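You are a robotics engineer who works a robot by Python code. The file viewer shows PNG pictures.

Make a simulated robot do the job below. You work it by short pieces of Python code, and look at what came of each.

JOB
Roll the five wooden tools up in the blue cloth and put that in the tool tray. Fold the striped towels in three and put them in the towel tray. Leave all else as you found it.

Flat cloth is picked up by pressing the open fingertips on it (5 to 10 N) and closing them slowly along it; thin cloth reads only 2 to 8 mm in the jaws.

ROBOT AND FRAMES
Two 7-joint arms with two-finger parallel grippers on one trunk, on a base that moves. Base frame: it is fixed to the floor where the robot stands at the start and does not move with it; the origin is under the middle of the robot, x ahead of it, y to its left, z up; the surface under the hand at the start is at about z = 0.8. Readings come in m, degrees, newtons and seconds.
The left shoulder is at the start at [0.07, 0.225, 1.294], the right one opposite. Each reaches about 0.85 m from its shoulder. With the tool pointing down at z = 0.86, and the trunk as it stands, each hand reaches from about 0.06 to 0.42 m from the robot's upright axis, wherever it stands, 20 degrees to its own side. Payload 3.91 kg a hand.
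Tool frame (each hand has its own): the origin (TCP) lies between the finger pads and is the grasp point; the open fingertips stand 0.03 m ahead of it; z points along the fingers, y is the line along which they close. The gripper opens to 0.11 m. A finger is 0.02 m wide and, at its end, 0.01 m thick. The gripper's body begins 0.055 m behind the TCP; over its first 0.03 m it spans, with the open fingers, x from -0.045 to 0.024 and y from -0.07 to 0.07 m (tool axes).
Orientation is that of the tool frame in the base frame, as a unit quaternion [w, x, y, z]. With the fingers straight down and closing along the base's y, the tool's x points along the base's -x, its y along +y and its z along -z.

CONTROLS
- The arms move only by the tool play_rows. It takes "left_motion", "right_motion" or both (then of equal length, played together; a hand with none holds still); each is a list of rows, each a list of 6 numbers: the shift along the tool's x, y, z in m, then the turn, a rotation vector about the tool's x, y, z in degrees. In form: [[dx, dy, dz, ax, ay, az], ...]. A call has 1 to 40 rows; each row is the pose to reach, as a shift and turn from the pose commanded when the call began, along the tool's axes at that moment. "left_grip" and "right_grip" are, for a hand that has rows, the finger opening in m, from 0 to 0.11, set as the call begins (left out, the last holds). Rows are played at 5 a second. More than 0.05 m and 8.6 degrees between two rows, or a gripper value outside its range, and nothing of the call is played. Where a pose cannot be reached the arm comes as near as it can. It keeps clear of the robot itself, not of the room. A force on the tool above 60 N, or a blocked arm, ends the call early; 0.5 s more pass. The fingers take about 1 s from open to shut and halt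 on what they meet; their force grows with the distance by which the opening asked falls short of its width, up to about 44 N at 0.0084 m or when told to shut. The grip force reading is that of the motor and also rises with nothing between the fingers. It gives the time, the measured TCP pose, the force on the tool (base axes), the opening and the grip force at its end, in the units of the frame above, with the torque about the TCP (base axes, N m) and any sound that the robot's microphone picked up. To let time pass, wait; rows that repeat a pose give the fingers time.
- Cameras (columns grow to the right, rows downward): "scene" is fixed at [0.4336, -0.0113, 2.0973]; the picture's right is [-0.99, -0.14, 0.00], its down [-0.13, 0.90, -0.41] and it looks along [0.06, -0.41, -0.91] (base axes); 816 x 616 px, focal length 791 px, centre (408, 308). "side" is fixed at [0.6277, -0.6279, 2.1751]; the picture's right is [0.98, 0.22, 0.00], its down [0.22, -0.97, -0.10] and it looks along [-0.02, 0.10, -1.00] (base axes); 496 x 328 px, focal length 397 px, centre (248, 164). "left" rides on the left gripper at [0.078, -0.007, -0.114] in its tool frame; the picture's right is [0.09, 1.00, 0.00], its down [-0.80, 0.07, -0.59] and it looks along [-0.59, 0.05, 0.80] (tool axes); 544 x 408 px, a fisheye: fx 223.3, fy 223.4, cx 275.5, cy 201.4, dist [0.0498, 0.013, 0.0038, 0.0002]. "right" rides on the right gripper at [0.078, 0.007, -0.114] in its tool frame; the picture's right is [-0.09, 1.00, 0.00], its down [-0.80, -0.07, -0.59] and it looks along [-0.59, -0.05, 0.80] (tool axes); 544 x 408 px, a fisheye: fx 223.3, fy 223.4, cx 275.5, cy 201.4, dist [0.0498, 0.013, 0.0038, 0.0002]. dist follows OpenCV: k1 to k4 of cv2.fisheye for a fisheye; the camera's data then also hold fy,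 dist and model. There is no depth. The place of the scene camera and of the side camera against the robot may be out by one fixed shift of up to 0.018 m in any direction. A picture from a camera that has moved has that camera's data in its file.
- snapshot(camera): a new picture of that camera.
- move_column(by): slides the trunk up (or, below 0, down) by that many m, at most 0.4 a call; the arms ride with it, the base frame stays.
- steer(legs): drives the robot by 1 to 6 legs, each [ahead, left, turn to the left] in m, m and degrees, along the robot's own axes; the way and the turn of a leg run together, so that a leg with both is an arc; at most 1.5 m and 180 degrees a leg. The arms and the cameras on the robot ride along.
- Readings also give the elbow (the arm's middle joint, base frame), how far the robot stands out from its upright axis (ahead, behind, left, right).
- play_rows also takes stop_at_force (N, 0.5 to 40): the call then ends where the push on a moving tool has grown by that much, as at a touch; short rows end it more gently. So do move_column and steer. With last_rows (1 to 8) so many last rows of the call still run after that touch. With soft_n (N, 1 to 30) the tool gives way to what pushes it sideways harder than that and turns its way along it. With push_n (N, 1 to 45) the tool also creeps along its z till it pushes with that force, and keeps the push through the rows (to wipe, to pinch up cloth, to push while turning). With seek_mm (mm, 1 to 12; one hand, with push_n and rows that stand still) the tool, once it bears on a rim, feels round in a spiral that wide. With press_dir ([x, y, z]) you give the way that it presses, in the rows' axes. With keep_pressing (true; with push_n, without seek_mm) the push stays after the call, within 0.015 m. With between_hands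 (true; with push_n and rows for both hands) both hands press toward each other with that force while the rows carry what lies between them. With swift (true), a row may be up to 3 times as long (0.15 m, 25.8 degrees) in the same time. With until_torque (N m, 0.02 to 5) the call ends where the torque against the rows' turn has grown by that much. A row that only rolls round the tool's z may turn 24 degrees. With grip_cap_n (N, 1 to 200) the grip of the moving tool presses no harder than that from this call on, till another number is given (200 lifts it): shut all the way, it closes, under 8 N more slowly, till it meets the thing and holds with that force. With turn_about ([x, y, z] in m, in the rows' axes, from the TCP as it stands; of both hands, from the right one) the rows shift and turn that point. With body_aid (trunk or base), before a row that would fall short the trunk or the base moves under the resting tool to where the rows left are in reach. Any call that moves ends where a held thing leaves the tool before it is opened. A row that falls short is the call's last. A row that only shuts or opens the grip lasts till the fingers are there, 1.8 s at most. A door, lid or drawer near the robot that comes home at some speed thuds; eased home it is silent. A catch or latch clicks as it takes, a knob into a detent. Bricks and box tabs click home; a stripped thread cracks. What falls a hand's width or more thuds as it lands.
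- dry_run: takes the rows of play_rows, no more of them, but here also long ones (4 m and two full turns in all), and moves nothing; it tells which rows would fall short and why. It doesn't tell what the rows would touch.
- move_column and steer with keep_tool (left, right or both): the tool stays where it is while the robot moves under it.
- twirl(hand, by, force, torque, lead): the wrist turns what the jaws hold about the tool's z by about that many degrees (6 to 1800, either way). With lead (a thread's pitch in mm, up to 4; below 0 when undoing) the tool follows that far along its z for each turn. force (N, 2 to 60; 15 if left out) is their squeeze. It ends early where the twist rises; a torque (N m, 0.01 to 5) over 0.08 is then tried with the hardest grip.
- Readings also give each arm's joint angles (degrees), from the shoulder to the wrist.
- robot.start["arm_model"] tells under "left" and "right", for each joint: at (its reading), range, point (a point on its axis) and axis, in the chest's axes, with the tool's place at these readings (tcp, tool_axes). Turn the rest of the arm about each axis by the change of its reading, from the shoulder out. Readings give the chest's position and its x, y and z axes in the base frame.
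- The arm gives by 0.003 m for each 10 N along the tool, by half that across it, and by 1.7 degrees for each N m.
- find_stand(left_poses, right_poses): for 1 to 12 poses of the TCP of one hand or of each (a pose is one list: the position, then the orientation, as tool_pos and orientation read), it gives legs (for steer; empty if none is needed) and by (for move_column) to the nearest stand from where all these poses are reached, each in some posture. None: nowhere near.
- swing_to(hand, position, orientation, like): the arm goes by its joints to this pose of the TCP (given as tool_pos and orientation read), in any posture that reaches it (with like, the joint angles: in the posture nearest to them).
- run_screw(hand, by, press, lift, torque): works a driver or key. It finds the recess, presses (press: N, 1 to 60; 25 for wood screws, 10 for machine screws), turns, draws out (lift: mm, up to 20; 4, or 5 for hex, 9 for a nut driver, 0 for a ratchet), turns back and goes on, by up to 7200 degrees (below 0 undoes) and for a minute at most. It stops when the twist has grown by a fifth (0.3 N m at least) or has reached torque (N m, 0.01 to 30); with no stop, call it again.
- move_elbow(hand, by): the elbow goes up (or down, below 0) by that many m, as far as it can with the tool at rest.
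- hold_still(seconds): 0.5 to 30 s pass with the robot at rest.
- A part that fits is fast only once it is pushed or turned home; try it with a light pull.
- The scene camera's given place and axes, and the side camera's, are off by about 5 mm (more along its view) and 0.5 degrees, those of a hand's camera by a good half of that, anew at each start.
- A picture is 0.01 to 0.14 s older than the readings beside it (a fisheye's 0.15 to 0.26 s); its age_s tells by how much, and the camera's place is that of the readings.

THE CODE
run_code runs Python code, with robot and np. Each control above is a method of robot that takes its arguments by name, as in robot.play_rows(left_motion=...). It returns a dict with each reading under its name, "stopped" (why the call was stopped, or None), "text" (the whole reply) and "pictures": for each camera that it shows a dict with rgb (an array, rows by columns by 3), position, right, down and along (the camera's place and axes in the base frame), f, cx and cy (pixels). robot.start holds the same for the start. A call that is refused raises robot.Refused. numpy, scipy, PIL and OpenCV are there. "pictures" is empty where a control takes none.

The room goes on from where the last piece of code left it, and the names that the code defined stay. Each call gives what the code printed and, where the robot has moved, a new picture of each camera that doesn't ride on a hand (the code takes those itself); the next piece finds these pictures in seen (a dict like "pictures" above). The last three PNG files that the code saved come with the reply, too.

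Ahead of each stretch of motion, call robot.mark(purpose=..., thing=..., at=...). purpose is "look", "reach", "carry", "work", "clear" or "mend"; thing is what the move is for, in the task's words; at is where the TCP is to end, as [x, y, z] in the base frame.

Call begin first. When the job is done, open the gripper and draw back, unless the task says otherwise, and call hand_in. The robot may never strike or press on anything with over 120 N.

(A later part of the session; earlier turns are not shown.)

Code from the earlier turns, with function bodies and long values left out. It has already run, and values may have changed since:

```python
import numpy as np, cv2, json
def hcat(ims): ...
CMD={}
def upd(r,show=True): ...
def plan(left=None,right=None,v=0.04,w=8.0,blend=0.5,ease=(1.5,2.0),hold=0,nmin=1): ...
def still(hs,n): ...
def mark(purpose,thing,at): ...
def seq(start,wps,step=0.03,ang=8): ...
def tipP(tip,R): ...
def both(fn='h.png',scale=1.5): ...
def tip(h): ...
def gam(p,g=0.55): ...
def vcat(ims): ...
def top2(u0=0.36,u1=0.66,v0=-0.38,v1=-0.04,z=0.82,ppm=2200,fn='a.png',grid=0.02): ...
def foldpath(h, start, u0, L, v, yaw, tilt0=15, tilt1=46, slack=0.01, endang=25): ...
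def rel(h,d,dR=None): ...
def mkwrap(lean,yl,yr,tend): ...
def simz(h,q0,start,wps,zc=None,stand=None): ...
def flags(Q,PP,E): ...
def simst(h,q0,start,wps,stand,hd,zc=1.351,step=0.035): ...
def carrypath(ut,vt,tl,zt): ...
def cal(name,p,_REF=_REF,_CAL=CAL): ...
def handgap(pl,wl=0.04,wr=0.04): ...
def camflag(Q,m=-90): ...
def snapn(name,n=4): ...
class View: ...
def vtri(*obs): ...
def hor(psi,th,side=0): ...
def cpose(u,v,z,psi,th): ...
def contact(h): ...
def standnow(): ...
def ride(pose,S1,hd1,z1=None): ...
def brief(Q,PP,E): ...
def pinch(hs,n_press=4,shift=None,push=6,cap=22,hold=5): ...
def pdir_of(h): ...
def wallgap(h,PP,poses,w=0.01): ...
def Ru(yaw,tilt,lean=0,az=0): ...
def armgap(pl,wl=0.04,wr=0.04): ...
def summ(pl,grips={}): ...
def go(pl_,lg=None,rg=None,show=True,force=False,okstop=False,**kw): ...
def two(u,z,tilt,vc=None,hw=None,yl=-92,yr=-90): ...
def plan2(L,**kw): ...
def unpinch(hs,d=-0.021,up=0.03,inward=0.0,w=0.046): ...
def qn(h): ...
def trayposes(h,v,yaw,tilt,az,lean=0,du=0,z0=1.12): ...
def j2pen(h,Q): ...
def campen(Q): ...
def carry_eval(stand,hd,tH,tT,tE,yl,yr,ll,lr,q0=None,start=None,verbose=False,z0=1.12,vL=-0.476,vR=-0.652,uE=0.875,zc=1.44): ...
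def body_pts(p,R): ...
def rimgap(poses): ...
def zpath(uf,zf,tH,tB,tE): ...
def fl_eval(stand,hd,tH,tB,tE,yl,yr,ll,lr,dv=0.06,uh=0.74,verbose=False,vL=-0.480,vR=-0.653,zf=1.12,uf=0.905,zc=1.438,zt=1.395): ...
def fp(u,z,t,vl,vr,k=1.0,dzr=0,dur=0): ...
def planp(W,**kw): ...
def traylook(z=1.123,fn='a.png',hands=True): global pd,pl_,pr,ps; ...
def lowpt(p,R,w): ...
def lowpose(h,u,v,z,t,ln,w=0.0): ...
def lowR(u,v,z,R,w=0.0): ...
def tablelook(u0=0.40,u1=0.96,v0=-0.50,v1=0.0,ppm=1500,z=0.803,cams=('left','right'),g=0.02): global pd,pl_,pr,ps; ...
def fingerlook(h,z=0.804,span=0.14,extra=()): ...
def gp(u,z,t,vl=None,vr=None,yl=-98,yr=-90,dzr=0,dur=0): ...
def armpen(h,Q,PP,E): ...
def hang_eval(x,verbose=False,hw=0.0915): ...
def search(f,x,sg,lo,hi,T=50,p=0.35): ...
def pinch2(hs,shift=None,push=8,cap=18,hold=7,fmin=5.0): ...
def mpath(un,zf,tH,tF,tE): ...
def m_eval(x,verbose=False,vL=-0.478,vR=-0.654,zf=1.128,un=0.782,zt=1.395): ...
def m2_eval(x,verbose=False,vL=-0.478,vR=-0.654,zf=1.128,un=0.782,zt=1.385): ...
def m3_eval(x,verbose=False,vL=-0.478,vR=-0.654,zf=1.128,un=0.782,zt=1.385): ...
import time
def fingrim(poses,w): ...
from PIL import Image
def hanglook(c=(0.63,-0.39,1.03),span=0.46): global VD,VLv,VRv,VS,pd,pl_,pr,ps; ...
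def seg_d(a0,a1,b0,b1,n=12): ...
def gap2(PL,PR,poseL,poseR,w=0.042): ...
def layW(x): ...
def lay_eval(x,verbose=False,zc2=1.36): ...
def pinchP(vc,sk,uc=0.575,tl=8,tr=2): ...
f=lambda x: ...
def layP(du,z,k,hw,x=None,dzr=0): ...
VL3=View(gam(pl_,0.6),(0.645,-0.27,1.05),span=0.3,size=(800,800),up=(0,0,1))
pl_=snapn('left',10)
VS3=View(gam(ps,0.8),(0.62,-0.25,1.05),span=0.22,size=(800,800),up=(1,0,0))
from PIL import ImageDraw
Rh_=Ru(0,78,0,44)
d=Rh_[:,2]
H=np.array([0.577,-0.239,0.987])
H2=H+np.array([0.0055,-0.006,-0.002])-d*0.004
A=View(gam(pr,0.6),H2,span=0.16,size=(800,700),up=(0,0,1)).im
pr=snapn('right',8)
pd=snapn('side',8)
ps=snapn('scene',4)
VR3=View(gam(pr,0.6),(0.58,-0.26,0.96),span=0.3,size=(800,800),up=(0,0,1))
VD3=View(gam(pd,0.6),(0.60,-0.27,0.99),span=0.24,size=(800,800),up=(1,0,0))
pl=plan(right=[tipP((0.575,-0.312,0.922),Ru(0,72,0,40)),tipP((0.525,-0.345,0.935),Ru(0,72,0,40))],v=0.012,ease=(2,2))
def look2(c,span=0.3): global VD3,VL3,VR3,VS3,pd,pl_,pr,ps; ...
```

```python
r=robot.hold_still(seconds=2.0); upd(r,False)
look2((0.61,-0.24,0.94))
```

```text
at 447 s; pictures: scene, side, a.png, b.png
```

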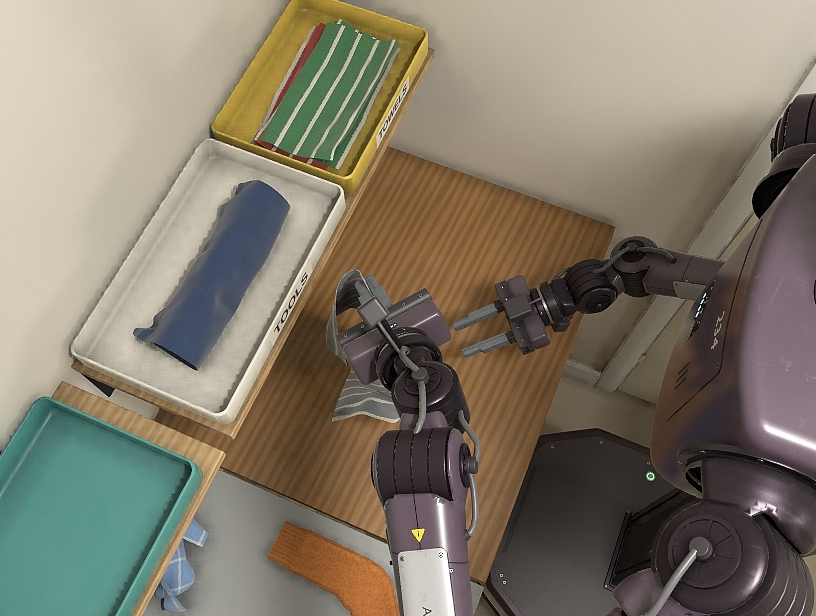

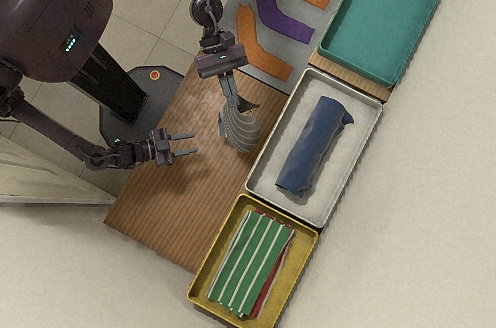

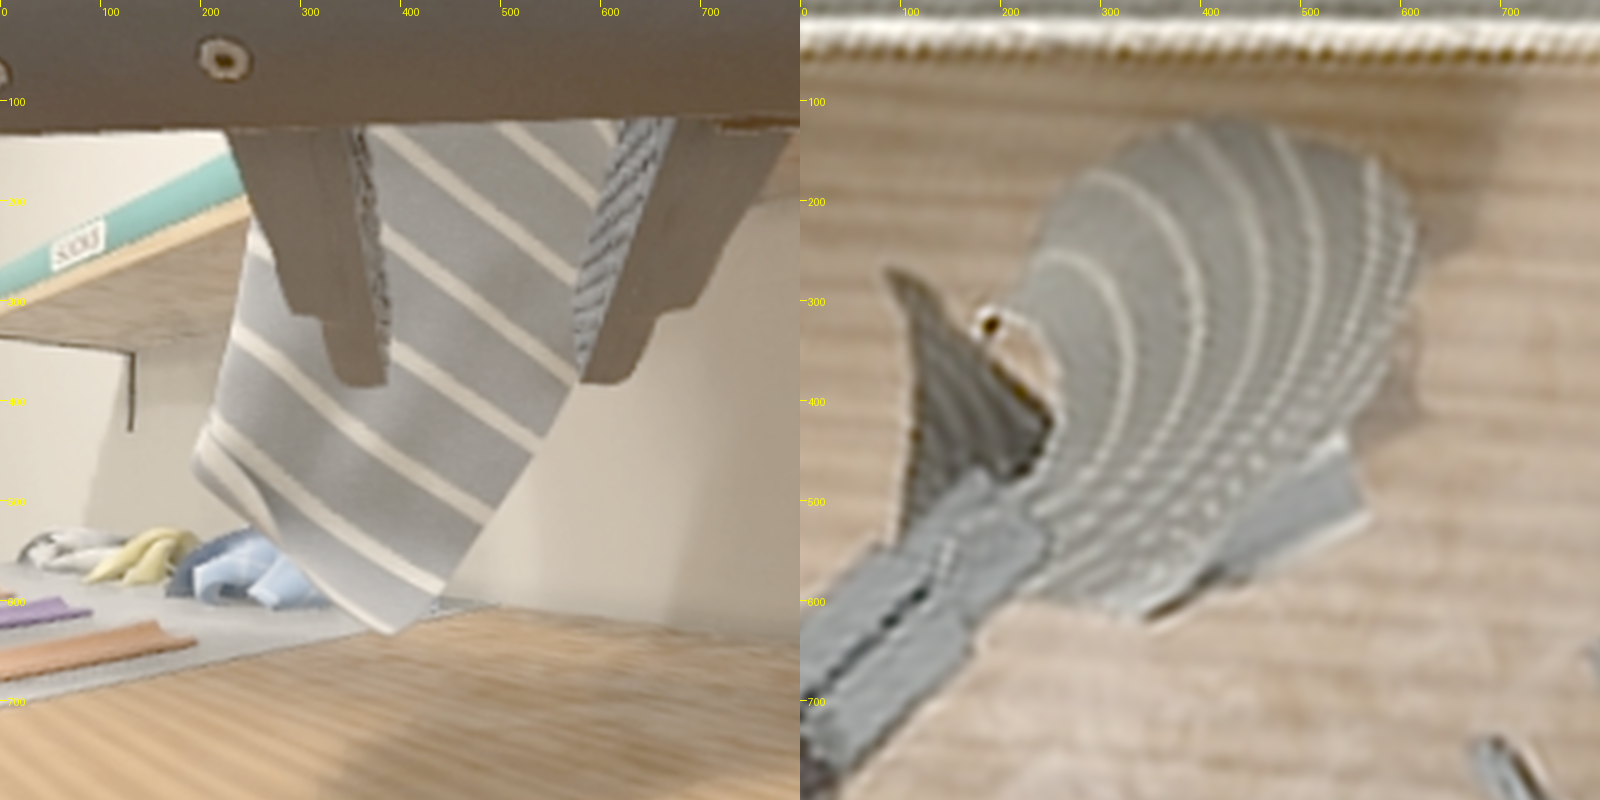

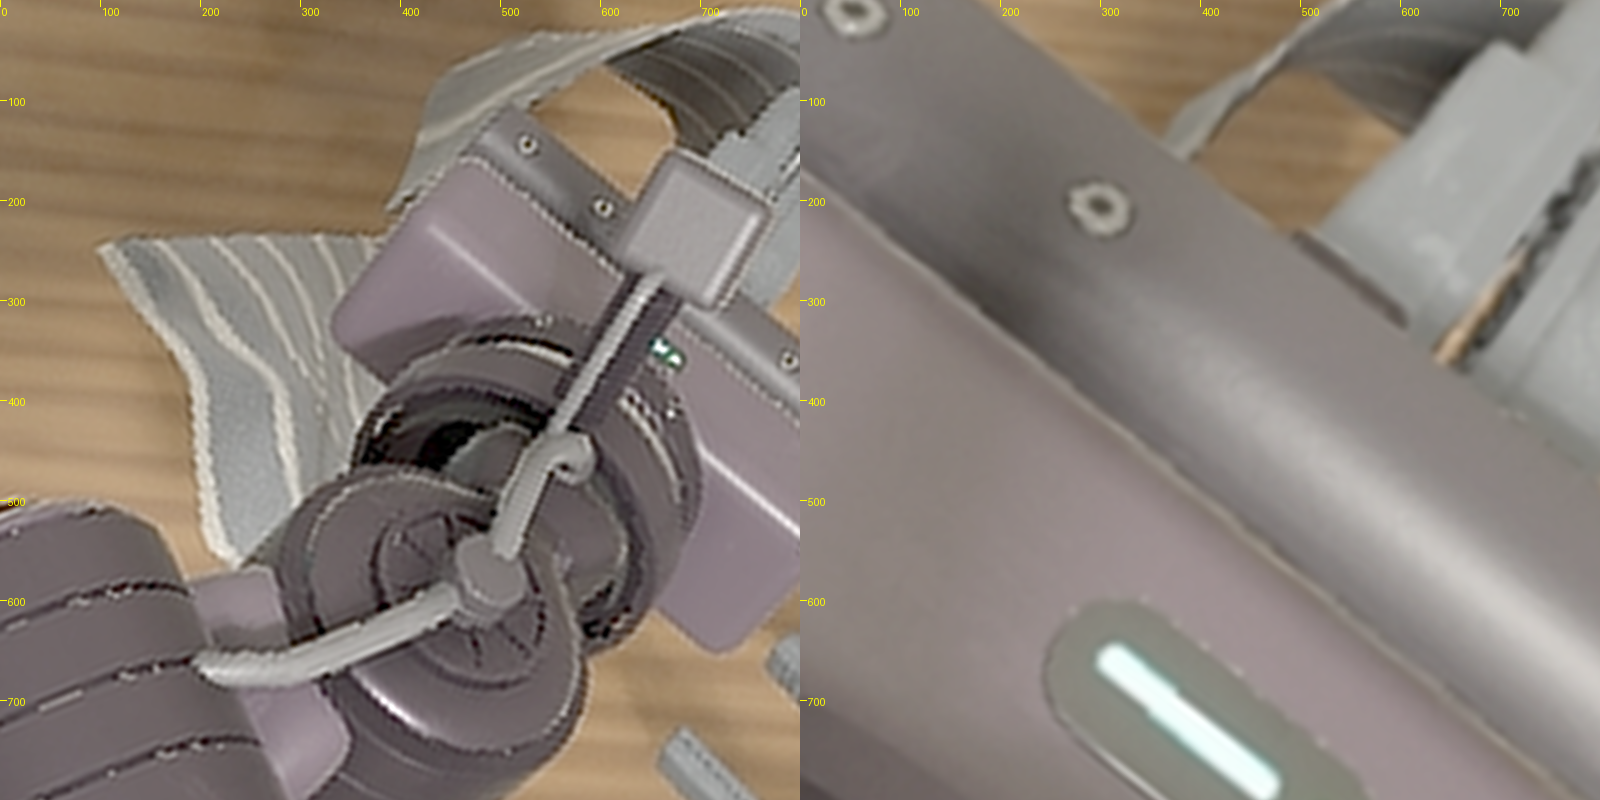

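```python
print('A',vtri((VS3,100,245),(VD3,85,268)),'B',vtri((VR3,395,633),(VD3,570,518)),'C',vtri((VS3,388,208),(VD3,178,320)))
print('s1 BC end',vtri((VR3,443,588),(VD3,540,437)),'hem kink',vtri((VR3,250,515),(VD3,400,590)),vtri((VR3,195,470),(VS3,235,565)),vtri((VR3,195,470),(VS3,205,470)))
for xy in ((483,525),(535,450),(578,380)):
    c_,d_=VR3.ray(*xy); print(xy,[(c_+d_*t).round(3) for t in (0.28,0.30,0.32,0.34)])
print('BC pts',vtri((VR3,483,525),(VD3,575,380)),vtri((VR3,535,450),(VD3,600,310)),vtri((VR3,578,380),(VD3,615,235)))
```

```text
A (array([ 0.6497, -0.1456,  0.9503]), np.float64(0.0005)) B (array([ 0.5641, -0.2822,  0.8666]), np.float64(0.0003)) C (array([ 0.6441, -0.1997,  1.0606]), np.float64(0.0019))
s1 BC end (array([ 0.5919, -0.2748,  0.8761]), np.float64(0.001)) hem kink (array([ 0.5462, -0.2339,  0.8994]), np.float64(0.0011)) (array([ 0.5576, -0.1931,  0.9148]), np.float64(0.0046)) (array([ 0.5777, -0.1776,  0.9175]), np.float64(0.0139))
(483, 525) [array([ 0.622, -0.269,  0.894]), array([ 0.638, -0.257,  0.893]), array([ 0.654, -0.245,  0.892]), array([ 0.669, -0.233,  0.891])]
(535, 450) [array([ 0.633, -0.284,  0.921]), array([ 0.65 , -0.273,  0.922]), array([ 0.666, -0.262,  0.922]), array([ 0.683, -0.251,  0.923])]
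(578, 380) [array([ 0.639, -0.298,  0.945]), array([ 0.656, -0.288,  0.948]), array([ 0.674, -0.278,  0.95 ]), array([ 0.691, -0.268,  0.953])]
BC pts (array([ 0.6092, -0.284 ,  0.8947]), np.float64(0.004)) (array([ 0.6324, -0.2924,  0.9195]), np.float64(0.0065)) (array([ 0.6565, -0.2979,  0.9458]), np.float64(0.0084))
at 447 s; pictures: none, as the robot has not moved
```

```python
s0,h0,z0=standnow()
for pos in((0.63,-0.20,1.245),(0.64,-0.14,1.235)):
 for yaw in(-60,-35):
  for az in(-5,10,25):
    for t in (50,65):
        W=[tipP(pos,Ru(yaw,t,0,az))]
        a=simst('left',qn('left'),CMD['left'],W,s0,h0,z0,step=0.025)
        print(pos,yaw,az,t,brief(*a),'J4<%.0f'%a[0][:,3].max())
```

```text
(0.63, -0.2, 1.245) -60 -5 50 [ 17.  21. -34. 134. -10. -94. -15.] J2>21 J6>-94 |J5|<31 J4>133 ev 0.05 sh 0.216 CAM J4<138
(0.63, -0.2, 1.245) -60 -5 65 [  11.   10.  -54.  133.   84.  -56. -103.] J2>10 J6>-61 |J5|<84 J4>133 ev -0.01 sh 0.214 J4<138
(0.63, -0.2, 1.245) -60 10 50 [  80.   30. -105.  125.   73. -115.  -25.] J2>26 J6>-115 |J5|<84 J4>125 ev 0.07 sh 0.216 CAM J4<137
(0.63, -0.2, 1.245) -60 10 65 [  -0.  -15.  -50.  126.   84.  -31. -115.] J2>-15 J6>-49 |J5|<84 J4>126 ev -0.14 sh 0.215 J4<137
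(0.63, -0.2, 1.245) -60 25 50 [  -2.  -23.  -45.  121.   84.  -26. -111.] J2>-23 J6>-58 |J5|<84 J4>121 ev -0.18 sh 0.216 E0.040 J4<137
(0.63, -0.2, 1.245) -60 25 65 [  -2.  -23.  -50.  118.   84.  -15. -108.] J2>-23 J6>-44 |J5|<84 J4>117 ev -0.18 sh 0.215 E0.010 J4<136
(0.63, -0.2, 1.245) -35 -5 50 [ 34.  33. -59. 133.  41. -95. -14.] J2>33 J6>-95 |J5|<41 J4>133 ev 0.10 sh 0.215 CAM J4<138
(0.63, -0.2, 1.245) -35 -5 65 [ 11.  10. -54. 133.  84. -56. -78.] J2>10 J6>-58 |J5|<84 J4>133 ev -0.01 sh 0.214 J4<137
(0.63, -0.2, 1.245) -35 10 50 [  -1.  -23.  -43.  126.   84.  -38. -100.] J2>-23 J6>-58 |J5|<84 J4>126 ev -0.18 sh 0.215 E0.025 J4<137
(0.63, -0.2, 1.245) -35 10 65 [ -0. -15. -50. 126.  84. -31. -90.] J2>-15 J6>-41 |J5|<84 J4>126 ev -0.14 sh 0.213 J4<136
(0.63, -0.2, 1.245) -35 25 50 [ -2. -23. -45. 121.  84. -26. -86.] J2>-23 J6>-47 |J5|<84 J4>120 ev -0.18 sh 0.215 E0.040 J4<136
(0.63, -0.2, 1.245) -35 25 65 [ -2. -23. -50. 117.  84. -15. -83.] J2>-23 J6>-36 |J5|<84 J4>117 ev -0.18 sh 0.213 E0.010 J4<135
(0.64, -0.14, 1.235) -60 -5 50 [  7.  -7.   1. 134. -69. -91.   0.] J2>-7 J6>-91 |J5|<73 J4>133 ev -0.08 sh 0.215 CAM J4<138
(0.64, -0.14, 1.235) -60 -5 65 [ 15.  46. -52. 138.  44. -66. -41.] J2>46 J6>-66 |J5|<44 J4>133 ev 0.16 sh 0.213 J4<139
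(0.64, -0.14, 1.235) -60 10 50 [  77.   40. -105.  128.   84. -109.  -38.] J2>39 J6>-109 |J5|<84 J4>128 ev 0.13 sh 0.215 J4<138
(0.64, -0.14, 1.235) -60 10 65 [   3.   -2.  -44.  131.   84.  -43. -110.] J2>-2 J6>-49 |J5|<84 J4>131 ev -0.07 sh 0.214 J4<137
(0.64, -0.14, 1.235) -60 25 50 [   0.  -23.  -36.  124.   84.  -31. -118.] J2>-23 J6>-57 |J5|<84 J4>124 ev -0.18 sh 0.214 E0.029 J4<137
(0.64, -0.14, 1.235) -60 25 65 [  -1.  -20.  -42.  122.   84.  -21. -112.] J2>-20 J6>-42 |J5|<84 J4>122 ev -0.16 sh 0.214 J4<136
(0.64, -0.14, 1.235) -35 -5 50 [  3.  15. -18. 137.  -9. -87.  -7.] J2>15 J6>-87 |J5|<29 J4>133 ev 0.02 sh 0.214 J4<139
(0.64, -0.14, 1.235) -35 -5 65 [ 10.  40. -47. 138.  47. -65. -27.] J2>40 J6>-65 |J5|<47 J4>133 ev 0.13 sh 0.211 J4<138
(0.64, -0.14, 1.235) -35 10 50 [   1.  -23.  -32.  130.   84.  -44. -107.] J2>-23 J6>-60 |J5|<84 J4>130 ev -0.17 sh 0.214 E0.017 J4<137
(0.64, -0.14, 1.235) -35 10 65 [  3.  -2. -44. 131.  84. -43. -85.] J2>-2 J6>-44 |J5|<84 J4>131 ev -0.07 sh 0.211 J4<136
(0.64, -0.14, 1.235) -35 25 50 [  0. -23. -36. 124.  84. -31. -93.] J2>-23 J6>-46 |J5|<84 J4>124 ev -0.18 sh 0.214 E0.029 J4<136
(0.64, -0.14, 1.235) -35 25 65 [ -1. -20. -42. 122.  84. -21. -87.] J2>-20 J6>-33 |J5|<84 J4>122 ev -0.16 sh 0.211 J4<135
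at 447 s; pictures: none, as the robot has not moved
```

```python
import scipy.sparse as sp
from scipy.linalg import solveh_banded
class Cloth:
    # coordinates: s along the long edge from D (0) to A (0.35); t along the short edge from D (0) to C (0.24)
    def __init__(S,ns=25,nt=17,c=0.022,ks=4000.):
        S.ns,S.nt=ns,nt; s,t=np.meshgrid(np.linspace(0,0.35,ns),np.linspace(0,0.24,nt),indexing='ij'); S.st=np.stack([s.ravel(),t.ravel()],1); N=S.N=ns*nt
        I=lambda i,j:i*nt+j; T=[]
        for i in range(ns-1):
            for j in range(nt-1):
                a,b,c_,d=I(i,j),I(i+1,j),I(i+1,j+1),I(i,j+1)
                T+=[(a,b,c_),(a,c_,d)] if (i+j)%2==0 else [(a,b,d),(b,c_,d)]
        S.T=np.array(T); X=np.c_[S.st,np.zeros(N)]; ar=0.35*0.24/len(T)
        S.m=np.bincount(S.T.ravel(),minlength=N)*ar/3   # unit area density
        ed={}
        for tr in T:
            for k in range(3): ed.setdefault(tuple(sorted((tr[k],tr[(k+1)%3]))),[]).append(tr[(k+2)%3])
        S.E=np.array(list(ed)); S.L=np.linalg.norm(X[S.E[:,0]]-X[S.E[:,1]],axis=1); S.k=ks*0.35*9.81*0.1
        cot=lambda a,b:np.dot(a,b)/np.linalg.norm(np.cross(a,b)); r=[];cc=[];v=[]
        for (a,b),o in ed.items():
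            if len(o)<2: continue
            e0=X[b]-X[a];e1=X[o[0]]-X[a];e2=X[o[1]]-X[a];e3=X[o[0]]-X[b];e4=X[o[1]]-X[b]
            c1,c2,c3,c4=cot(e0,e1),cot(e0,e2),cot(-e0,e3),cot(-e0,e4); K=np.array([c3+c4,c1+c2,-c1-c3,-c2-c4]); ids=[a,b,o[0],o[1]]
            for p in range(4):
                for q in range(4): r.append(ids[p]);cc.append(ids[q]);v.append(K[p]*K[q]/(2*ar))
        S.Q1=sp.csr_matrix((v,(r,cc)),shape=(N,N)); S.bw=3*(2*nt+2); S.setc(c)
        a,b=S.E[:,0],S.E[:,1]; ii,jj=np.meshgrid(range(3),range(3),indexing='ij'); n3=3*N
        def idx(p,q): 
            R_=3*p[:,None,None]+ii; C_=3*q[:,None,None]+jj; return np.where(R_>=C_,(R_-C_)*n3+C_,(S.bw+1)*n3).ravel()
        S.ix=np.concatenate([idx(a,a),idx(b,b),idx(b,a)])
    def setc(S,c):
        S.Q=S.Q1*(9.81*c**3); Q=sp.kron(S.Q,sp.eye(3)).tocoo(); k=(Q.row>=Q.col)&(Q.data!=0); S.Hb=np.zeros((S.bw+1,3*S.N)); np.add.at(S.Hb,((Q.row-Q.col)[k],Q.col[k]),Q.data[k])
    def step(S,x,v,pins,dt=0.03,it=3,mu=0.6,damp=2.0,ground=None):
        y=x+dt*v/(1+damp*dt)+dt*dt*np.array([0,0,-9.81]); x0=x; x=x+dt*v*0.5; M=S.m/dt**2; a,b=S.E[:,0],S.E[:,1]; n3=3*S.N; kc=S.m*9.81/0.0002; kp=S.k*2
        for ids,tg in pins: x[ids]=tg
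        for _ in range(it):
            d=x[b]-x[a]; l=np.linalg.norm(d,axis=1); d/=l[:,None]; f=(S.k*(l-S.L))[:,None]*d
            g=M[:,None]*(x-y)+S.Q@x
            for k in range(3): g[:,k]+=np.bincount(b,f[:,k],S.N)-np.bincount(a,f[:,k],S.N)
            dd=d[:,:,None]*d[:,None,:]; Hh=S.k*(dd+np.maximum(0,1-S.L/l)[:,None,None]*(np.eye(3)-dd)); h=Hh.ravel()
            H=S.Hb+np.bincount(S.ix,np.concatenate([h,h,-h]),(S.bw+1)*n3+1)[:-1].reshape(S.bw+1,n3)
            D=np.repeat(M[:,None],3,1); zg=0.801 if ground is None else ground(x0); pen=zg-x[:,2]; on=pen>-0.0001
            g[:,2]-=kc*np.maximum(pen,0); D[:,2]+=kc*on
            lam=kc*np.clip(zg-x0[:,2],0,0.002); ut=x[:,:2]-x0[:,:2]; cf=mu*lam/np.sqrt((ut**2).sum(1)+1e-4**2); g[:,:2]+=cf[:,None]*ut; D[:,:2]+=cf[:,None]
            for ids,tg in pins: g[ids]+=kp*(x[ids]-tg); D[ids]+=kp
            H[0]+=D.ravel(); dx=-solveh_banded(H,g.ravel(),lower=True,check_finite=False).reshape(-1,3)
            mx=np.abs(dx).max(); x=x+dx*min(1,0.012/max(mx,1e-9)); x[:,2]=np.maximum(x[:,2],zg-0.0006)
        return x,(x-x0)/dt
    def corners(S,x): return {'A':x[(S.ns-1)*S.nt],'B':x[-1],'C':x[S.nt-1],'D':x[0]}
CL=Cloth()
def padD(pose,st):   # left pad on corner D: short edge along +z, long edge along -x
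    p,R=pose; return p+np.c_[0.014-st[:,0],np.zeros(len(st)),st[:,1]]@R.T
idD=np.where((CL.st[:,0]<0.03)&(CL.st[:,1]<0.031))[0]
def run(x,v,poses,n=1,pin=True,**kw):
    for P_ in poses:
        for _ in range(n): x,v=CL.step(x,v,[(idD,padD(P_,CL.st[idD]))] if pin else [],**kw)
    return x,v
PL0=CMD['left']
def cone0():
    # start: flat sheet, bent toward the top face (-y of the tool)
    st=CL.st; p,R=PL0; x=padD(PL0,st); r=np.linalg.norm(st,axis=1); w=st@np.array([-0.566,0.824])
    return x-R[:,1]*(2.5*w**2*(r>0.04))[:,None]
t0=time.time(); x=cone0(); v=np.zeros_like(x); x,v=run(x,v,[PL0],100,damp=8,dt=0.04); print(time.time()-t0,{k:p.round(3) for k,p in CL.corners(x).items()},np.abs(v).max())
print('measured A (0.650,-0.146,0.950) B (0.564,-0.282,0.867) C (0.644,-0.200,1.061)')
```

```text
0.35608482360839844 {'A': array([ 0.62 , -0.117,  0.946]), 'B': array([ 0.608, -0.307,  0.853]), 'C': array([ 0.61 , -0.171,  1.069]), 'D': array([ 0.613, -0.234,  1.271])} 1.9727004196834486e-07
measured A (0.650,-0.146,0.950) B (0.564,-0.282,0.867) C (0.644,-0.200,1.061)
at 447 s; pictures: none, as the robot has not moved
```

```python
meas={'A':(0.650,-0.146,0.950),'B':(0.564,-0.282,0.867),'C':(0.644,-0.200,1.061)}
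def drawc(x,view='top',size=(400,400),box=(0.25,0.85,-0.62,-0.02),txt=''):
    im=Image.new('RGB',size,(190,150,100)); d=ImageDraw.Draw(im); u0,u1,v0,v1=box
    if view=='top': P=np.c_[(v1-x[:,1])/(v1-v0)*size[0],(u1-x[:,0])/(u1-u0)*size[1]]; dep=x[:,2]; e=np.array([0,0,1.])
    elif view=='front': P=np.c_[(v1-x[:,1])/(v1-v0)*size[0],(0.78+(v1-v0)-x[:,2])/(v1-v0)*size[1]]; dep=-x[:,0]; e=np.array([-1.,0,0])
    else: P=np.c_[(x[:,0]-u0)/(u1-u0)*size[0],(0.78+(u1-u0)-x[:,2])/(u1-u0)*size[1]]; dep=-x[:,1]; e=np.array([0,-1.,0])
    if view=='top':
        for u in(0.35,0.723): d.line([0,(u1-u)/(u1-u0)*size[1],size[0],(u1-u)/(u1-u0)*size[1]],fill=(90,60,30))
    T=CL.T; n=np.cross(x[T[:,1]]-x[T[:,0]],x[T[:,2]]-x[T[:,0]]); n/=np.linalg.norm(n,axis=1)[:,None]; k=n@e
    for i in np.argsort(dep[T].mean(1)):
        sh=0.45+0.55*abs(k[i]); s=CL.st[T[i],0].mean(); col=np.array((120,150,230) if k[i]>0 else (200,200,200))*sh*(0.8 if int(s/0.02917)%2 else 1)
        if abs(s-0.1167)<0.007 or abs(s-0.2333)<0.007: col=np.array((220,60,60))*sh
        d.polygon([tuple(P[j]) for j in T[i]],fill=tuple(int(c) for c in col))
    for nme,j in(('A',(CL.ns-1)*CL.nt),('B',CL.N-1),('C',CL.nt-1),('D',0)): d.text(tuple(P[j]),nme,fill=(0,0,0))
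    d.text((3,3),txt,fill=(0,0,0)); return im
def grid(ims,n=4):
    w,h=ims[0].size; G=Image.new('RGB',(w*n,h*((len(ims)+n-1)//n)))
    for i,m in enumerate(ims): G.paste(m,((i%n)*w,(i//n)*h))
    return G
ims=[]
for ks in (4000,1000):
  for c in (0.014,0.017,0.020,0.023):
    CL=Cloth(c=c,ks=ks); x=cone0(); v=0*x; x,v=run(x,v,[PL0],120,damp=8,dt=0.04); co=CL.corners(x)
    print(ks,c,{k:co[k].round(3) for k in 'ABC'},round(np.mean([np.linalg.norm(co[k]-meas[k]) for k in 'ABC']),4))
    ims.append(drawc(x,box=(0.5,0.76,-0.37,-0.11),txt=f'{ks} {c}'))
grid(ims).save('a.png')
```

```text
4000 0.014 {'A': array([ 0.658, -0.182,  0.936]), 'B': array([ 0.624, -0.279,  0.85 ]), 'C': array([ 0.568, -0.281,  1.061])} 0.0708
4000 0.017 {'A': array([ 0.652, -0.155,  0.939]), 'B': array([ 0.616, -0.292,  0.851]), 'C': array([ 0.565, -0.238,  1.061])} 0.0528
4000 0.02 {'A': array([ 0.635, -0.13 ,  0.943]), 'B': array([ 0.61 , -0.303,  0.852]), 'C': array([ 0.585, -0.194,  1.064])} 0.0451
4000 0.023 {'A': array([ 0.612, -0.112,  0.947]), 'B': array([ 0.607, -0.308,  0.853]), 'C': array([ 0.624, -0.163,  1.072])} 0.0489
1000 0.014 {'A': array([ 0.655, -0.178,  0.933]), 'B': array([ 0.627, -0.279,  0.848]), 'C': array([ 0.581, -0.298,  1.059])} 0.0732
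1000 0.017 {'A': array([ 0.65 , -0.155,  0.936]), 'B': array([ 0.618, -0.29 ,  0.848]), 'C': array([ 0.562, -0.244,  1.06 ])} 0.0557
1000 0.02 {'A': array([ 0.638, -0.132,  0.94 ]), 'B': array([ 0.611, -0.299,  0.849]), 'C': array([ 0.584, -0.191,  1.064])} 0.0447
1000 0.023 {'A': array([ 0.619, -0.115,  0.944]), 'B': array([ 0.607, -0.304,  0.85 ]), 'C': array([ 0.626, -0.162,  1.071])} 0.0463
at 447 s; pictures: a.png
```

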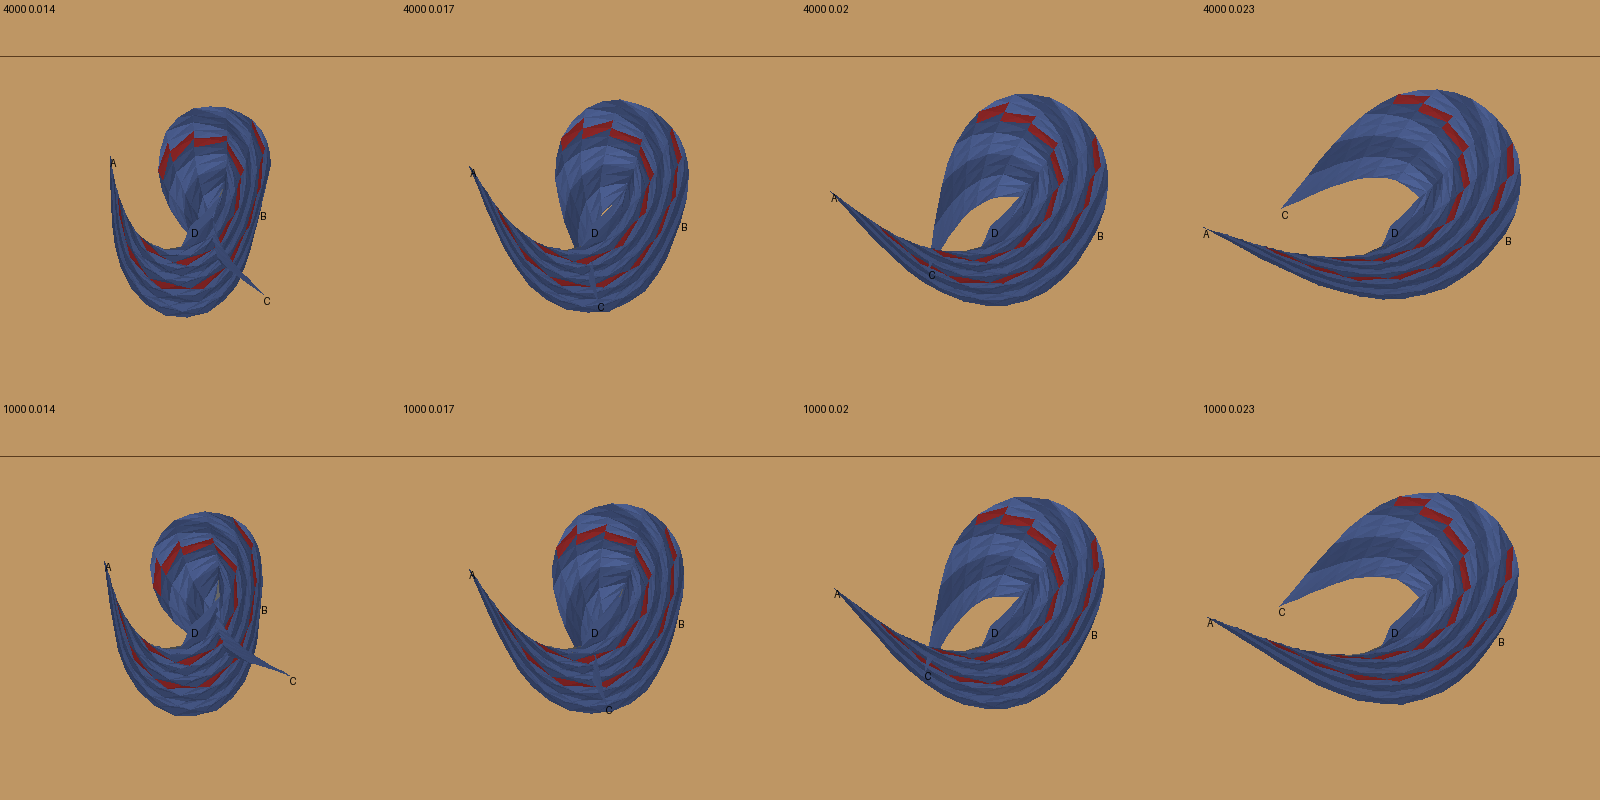

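```python
CL=Cloth(c=0.021,ks=2000); x=cone0(); v=0*x; XC,VC=run(x,v,[PL0],150,damp=8,dt=0.04)
def path(start,wps,step=0.004,ang=1.5): return seq(start,wps,step,ang)
def flatness(x):
    T=CL.T; n=np.cross(x[T[:,1]]-x[T[:,0]],x[T[:,2]]-x[T[:,0]]); n/=np.linalg.norm(n,axis=1)[:,None]; return (n[:,2]<-0.8).mean(),(n[:,2]>0.8).mean()
ims=[]; t0=time.time()
for (yw,az) in ((-170,-45),(-200,-60)):
  for phi in (180,205,230,255):
    dv=np.array([np.cos(np.radians(phi)),np.sin(np.radians(phi)),0]); g0=np.array([0.68,-0.18,0])
    W=[tipP(g0+[0,0,1.215],Ru(yw,62,0,az)),tipP(g0+[0,0,1.17]+dv*0.02,Ru(yw,62,0,az)),tipP(g0+dv*0.19+[0,0,1.03],Ru(yw,50,0,az)),tipP(g0+dv*0.36+[0,0,0.85],Ru(yw,35,0,az))]
    x,v=run(XC.copy(),VC.copy(),path(PL0,W),dt=0.03,damp=3)
    x,v=run(x,v,[W[-1]],30,pin=False,dt=0.03,damp=3)
    ims.append(drawc(x,box=(0.2,0.85,-0.62,0.03),txt=f'{yw} {az} {phi} {np.round(flatness(x),2)}'))
print(time.time()-t0); grid(ims).save('a.png')
```

```text
5.274052381515503
at 447 s; pictures: a.png
```

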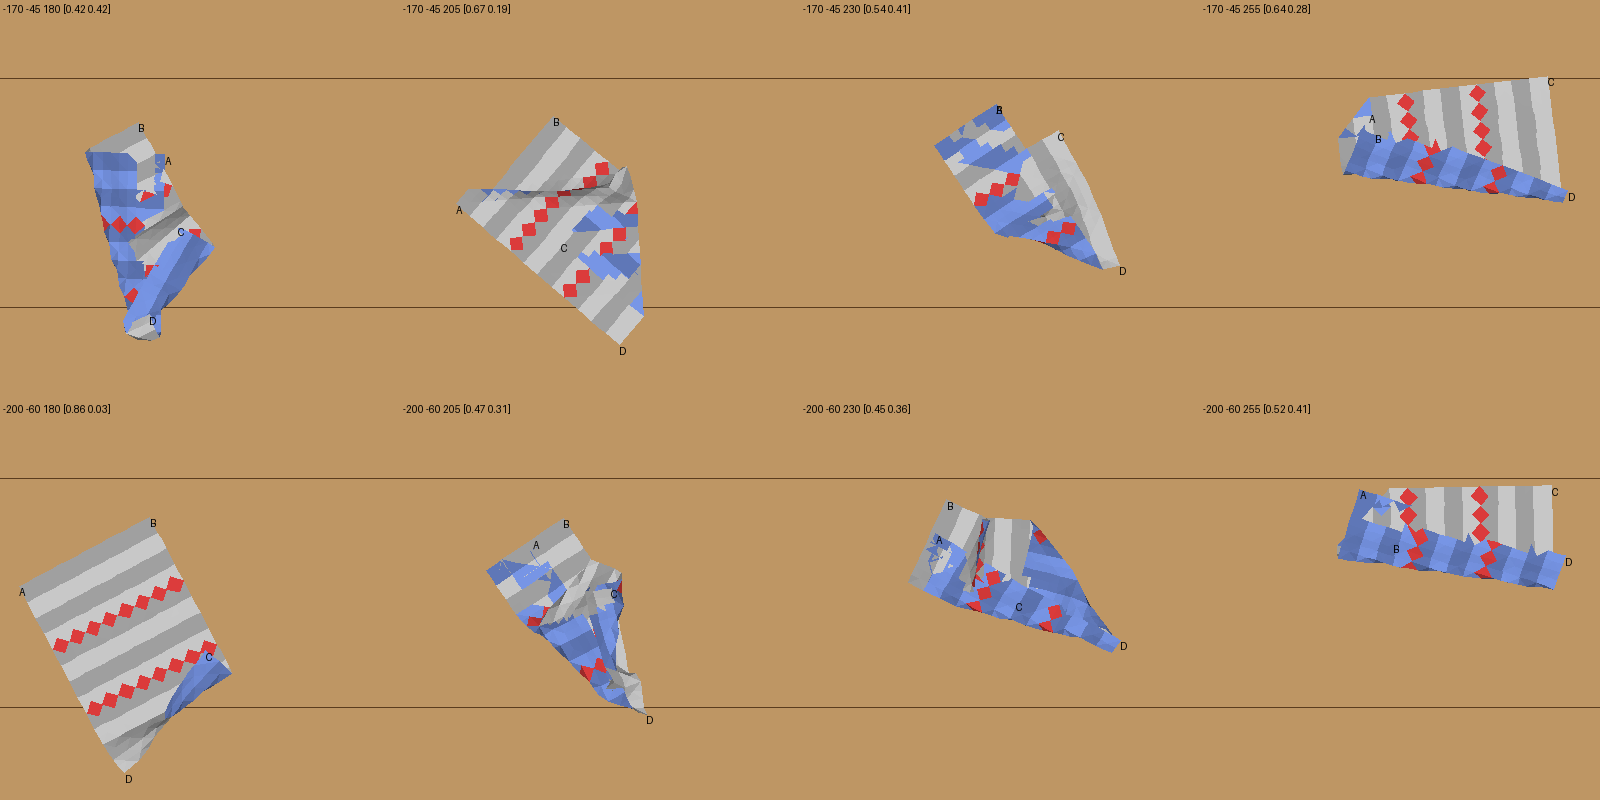

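```python
def tipdir(x,k):
    g=x.reshape(CL.ns,CL.nt,3)
    d=(g[-2,0]-g[-2,3]) if k=='A' else (g[0,-2]-g[3,-2])
    return np.degrees(np.arctan2(d[1],d[0]))%360
ims=[]; t0=time.time(); g0=np.array([0.625,-0.25,1.245])
for nm,wp in [('a',[(-120,62,-30)]),('b',[(-90,60,-19)]),('c',[(-55,60,-15)]),('d',[(-20,60,-15)]),('e',[(-170,62,-100)]),('f',[(-220,62,-60)]),('g',[(-255,62,-60)]),('h',[(-255,62,-60),(-170,62,-45)]),('i',[(-255,62,-60),(-170,62,-20)]),('j',[(-255,62,-60),(-200,62,-20)]),('k',[(-170,85,-45)]),('l',[(-255,80,-45)])]:
    W=[tipP(g0,Ru(y,t,0,a_)) for y,t,a_ in wp]; P_=[]; st=PL0
    for w_ in W: P_+=path(st,[w_]); st=w_
    x,v=run(XC.copy(),VC.copy(),P_,dt=0.03,damp=3); x,v=run(x,v,[W[-1]],100,dt=0.04,damp=6)
    ims.append(drawc(x,box=(0.47,0.78,-0.405,-0.095),txt=f'{wp} A{tipdir(x,"A"):.0f} C{tipdir(x,"C"):.0f}'))
print(time.time()-t0); grid(ims).save('a.png')
```

```text
6.9447431564331055
at 447 s; pictures: a.png
```

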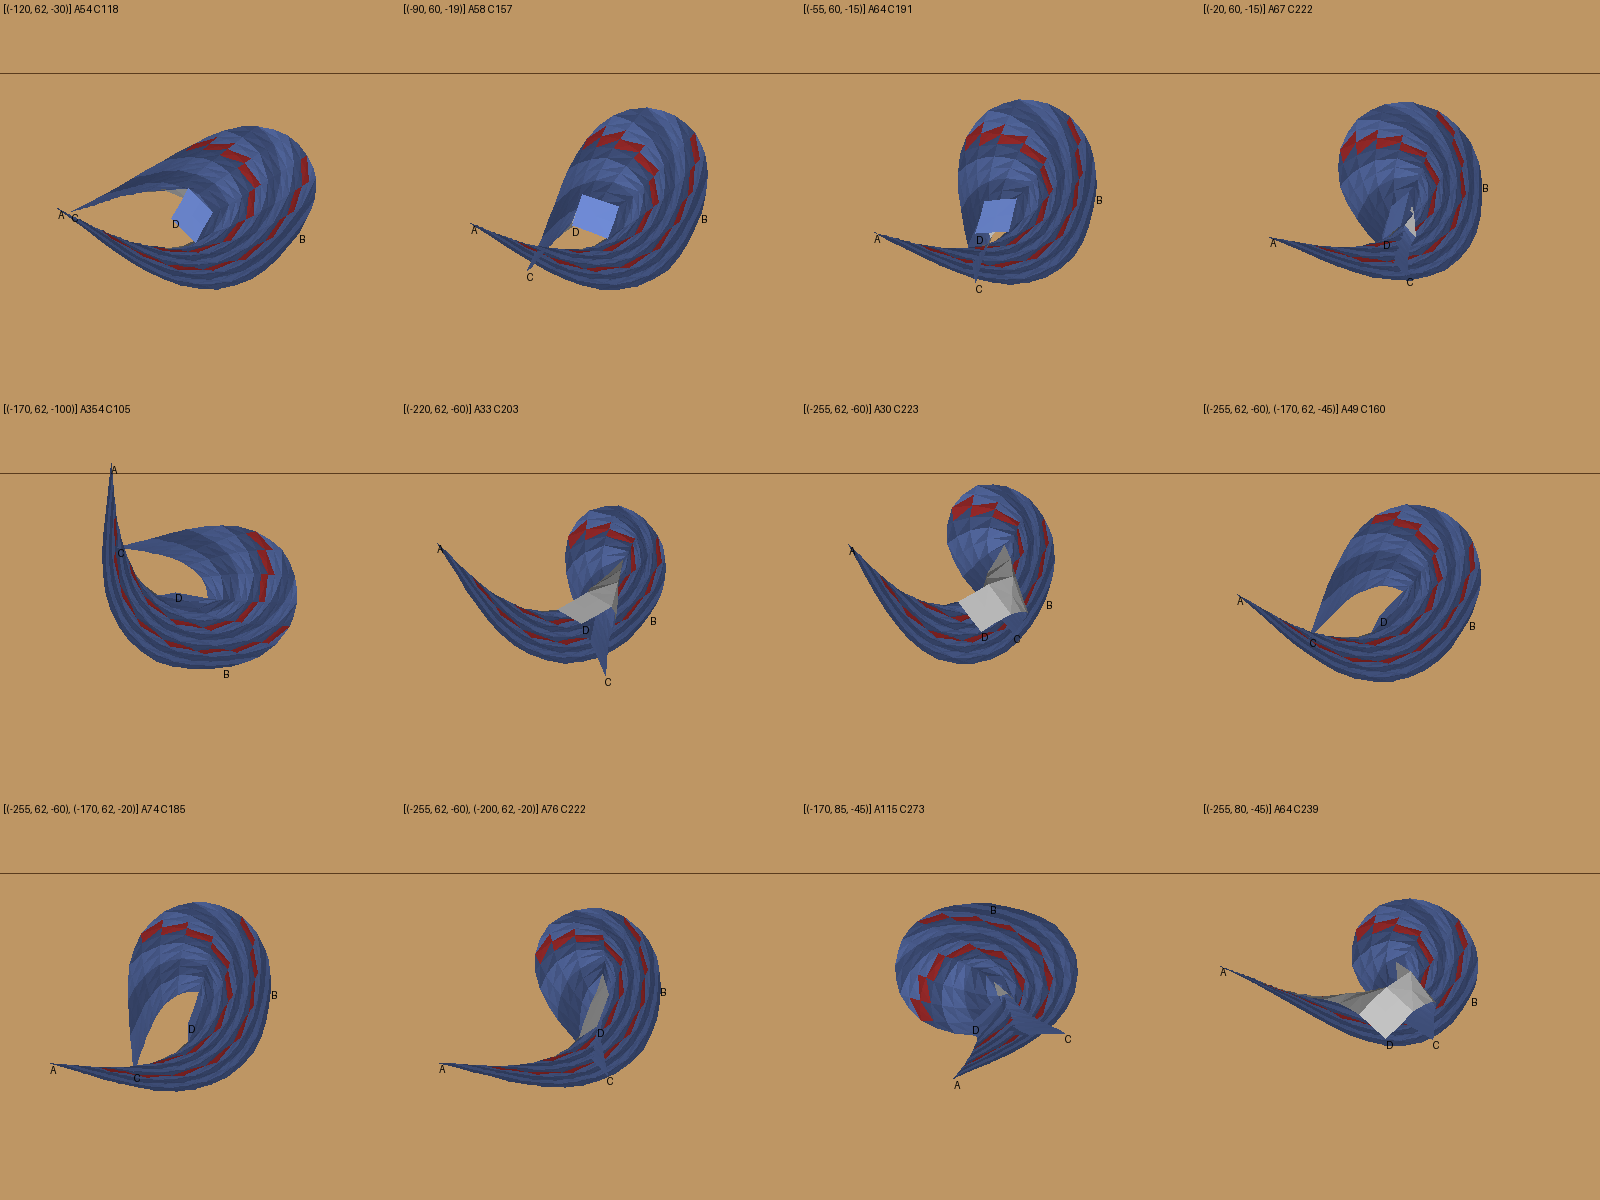

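```python
def kite(phi,yw=-170,az=-45,yw2=None,g0=(0.68,-0.18),x0=None,snap=False,t1=62,t2=35,k=(0.02,0.19,0.36),zs=(1.17,1.03,0.85),**kw):
    yw2=yw if yw2 is None else yw2
    dv=np.array([np.cos(np.radians(phi)),np.sin(np.radians(phi)),0]); g0=np.array([*g0,0])
    W=[tipP(g0+[0,0,1.215],Ru(yw,t1,0,az)),tipP(g0+[0,0,zs[0]]+dv*k[0],Ru(yw,t1,0,az)),tipP(g0+dv*k[1]+[0,0,zs[1]],Ru((yw+yw2)/2,(t1+t2)/2,0,az)),tipP(g0+dv*k[2]+[0,0,zs[2]],Ru(yw2,t2,0,az))]
    x,v=run((XC if x0 is None else x0).copy(),VC*0,path(PL0,W[:1]),dt=0.03,damp=4); x,v=run(x,v,W[:1],30,dt=0.04,damp=6)
    P_=path(W[0],W[1:],0.003); out=[]
    for part in np.array_split(np.arange(len(P_)),5):
        x,v=run(x,v,[P_[i] for i in part],**kw); out.append(x)
    x,v=run(x,v,[W[-1]],30,pin=False,**kw); out.append(x)
    return out
ims=[]; t0=time.time()
for phi in (150,170,190,210):
    o=kite(phi,dt=0.025,damp=3,it=6,mu=0.5)
    ims+=[drawc(x,size=(266,266),box=(0.2,0.85,-0.55,0.10),txt=f'{phi} {np.round(flatness(x),2)}') for x in o]
print(time.time()-t0); grid(ims,6).save('a.png')
```

```text
6.415568590164185
at 447 s; pictures: a.png
```

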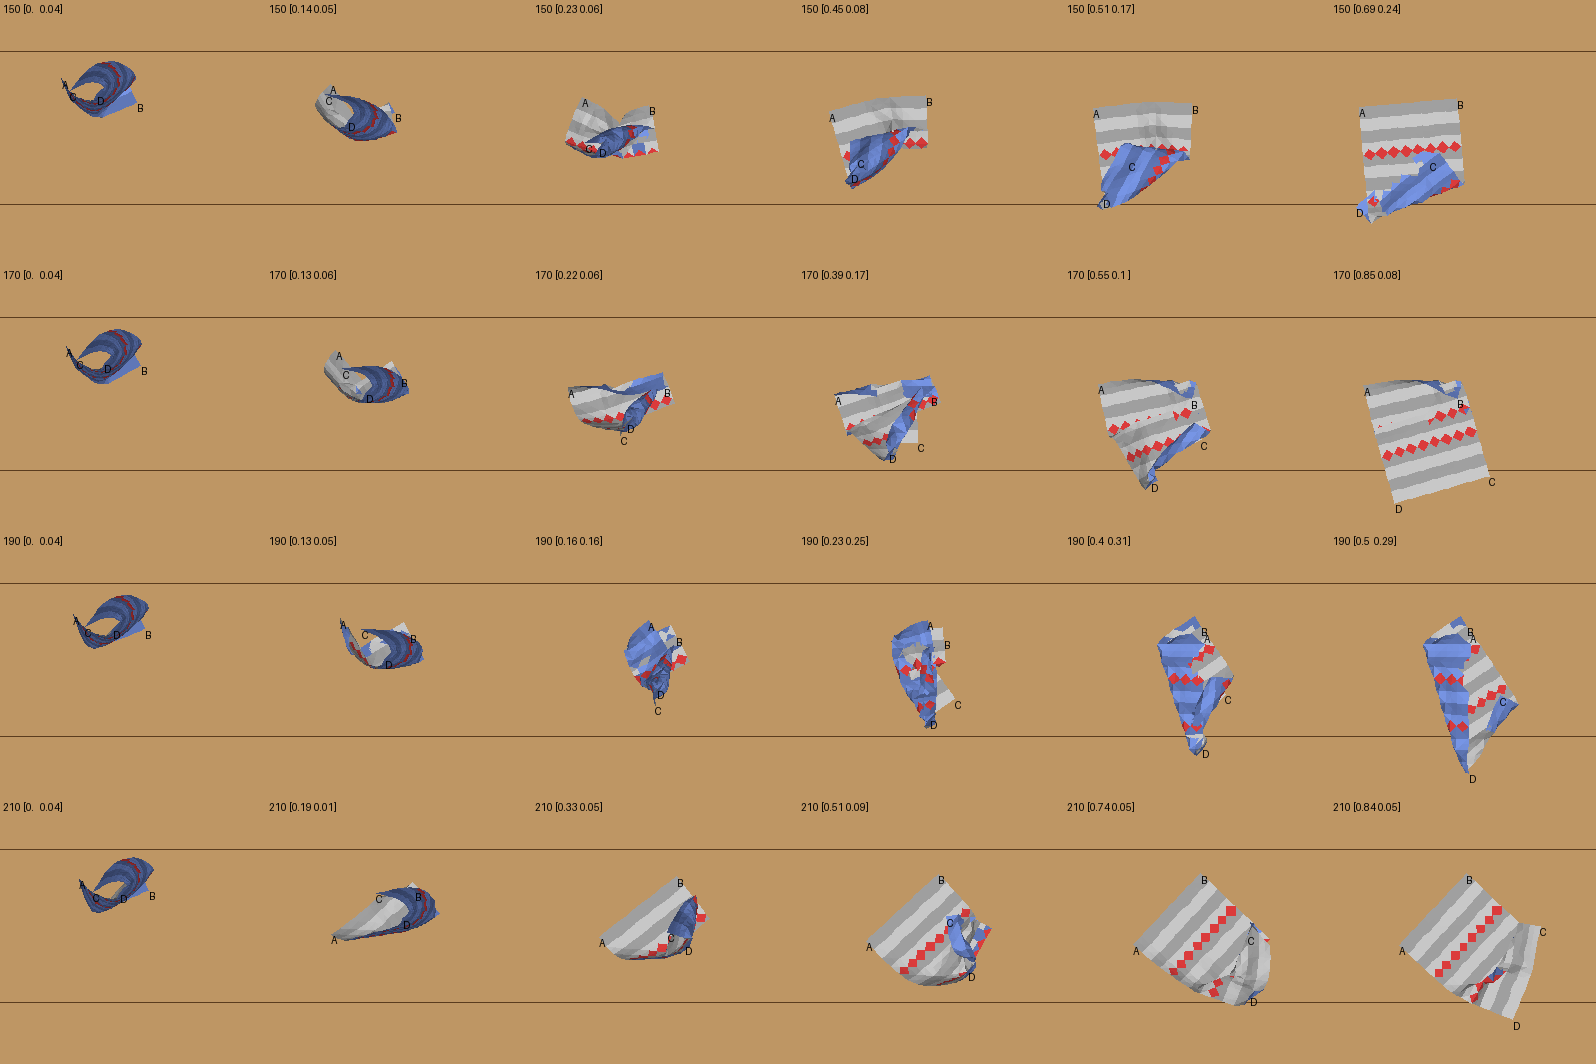

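```python
s0,h0,z0=standnow(); ims=[]; t0=time.time(); g0=np.array([0.58,-0.25,1.22])
for y,t,a_ in [(-170,40,-90),(-170,20,-90),(-200,20,-90),(-230,20,-90),(-170,50,-120),(-170,35,-120),(-130,35,-120),(-200,35,-120),(-230,10,-60),(-260,10,-60),(-170,60,-135),(-170,45,-135)]:
    W=[tipP(g0,Ru(y,t,0,a_))]
    a=simst('left',qn('left'),CMD['left'],W,s0,h0,z0,step=0.025)
    x,v=run(XC.copy(),VC.copy(),path(PL0,W),dt=0.03,damp=3); x,v=run(x,v,[W[-1]],100,dt=0.04,damp=6)
    print(y,t,a_,'A',CL.corners(x)['A'].round(3),round(tipdir(x,'A')),brief(*a),'J4<%.0f'%a[0][:,3].max())
    ims.append(drawc(x,box=(0.42,0.73,-0.405,-0.095),txt=f'{y,t,a_} A{tipdir(x,"A"):.0f} C{tipdir(x,"C"):.0f}'))
grid(ims).save('a.png')
```

```text
-170 40 -90 A [ 0.634 -0.301  0.931] 266 [  69.   46.  -61.  111.  -72.   11. -107.] J2>46 J6>-21 |J5|<72 J4>111 ev 0.16 sh 0.191 J4<130
-170 20 -90 A [ 0.509 -0.289  0.936] 191 [ 88.  34. -76. 105. -84.   8. -97.] J2>34 J6>-23 |J5|<84 J4>105 ev 0.10 sh 0.214 J4<130
-200 20 -90 A [ 0.506 -0.273  0.936] 180 [  88.   34.  -76.  105.  -84.    8. -127.] J2>34 J6>-23 |J5|<84 J4>105 ev 0.10 sh 0.210 J4<130
-230 20 -90 A [ 0.507 -0.266  0.937] 173 [  88.   34.  -76.  105.  -84.    8. -157.] J2>34 J6>-23 |J5|<84 J4>105 ev 0.10 sh 0.204 J4<131
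-170 50 -120 A [ 0.663 -0.298  0.926] 275 [  79.   36.  -74.   86.  -80.   37. -146.] J2>36 J6>-18 |J5|<80 J4>86 ev 0.12 sh 0.141 J4<129
-170 35 -120 A [ 0.569 -0.319  0.933] 219 [  85.   33.  -76.   91.  -84.   27. -139.] J2>33 J6>-20 |J5|<84 J4>91 ev 0.10 sh 0.174 J4<130
-130 35 -120 A [ 0.571 -0.321  0.936] 227 [ 85.  33. -76.  91. -84.  27. -99.] J2>33 J6>-20 |J5|<84 J4>91 ev 0.10 sh 0.174 J4<129
-200 35 -120 A [ 0.582 -0.323  0.933] 224 [  85.   33.  -77.   91.  -84.   27. -169.] J2>33 J6>-21 |J5|<84 J4>91 ev 0.10 sh 0.173 J4<130
-230 10 -60 A [ 0.502 -0.273  0.94 ] 181 [ 101.   26.  -89.  106.  -84.    8. -119.] J2>26 J6>-24 |J5|<84 J4>106 ev 0.07 sh 0.214 J4<131
-260 10 -60 A [ 0.505 -0.269  0.941] 176 [ 101.   26.  -89.  106.  -84.    8. -149.] J2>26 J6>-24 |J5|<84 J4>106 ev 0.07 sh 0.211 J4<131
-170 60 -135 A [ 0.701 -0.268  0.92 ] 309 [  92.   23. -101.   66.  -84.   65. -172.] J2>23 J6>-17 |J5|<84 J4>66 ev 0.05 sh 0.107 E0.002 J4<129
-170 45 -135 A [ 0.615 -0.325  0.929] 240 [  94.   26.  -94.   75.  -84.   49. -163.] J2>26 J6>-19 |J5|<84 J4>75 ev 0.07 sh 0.143 J4<129
at 447 s; pictures: a.png
```

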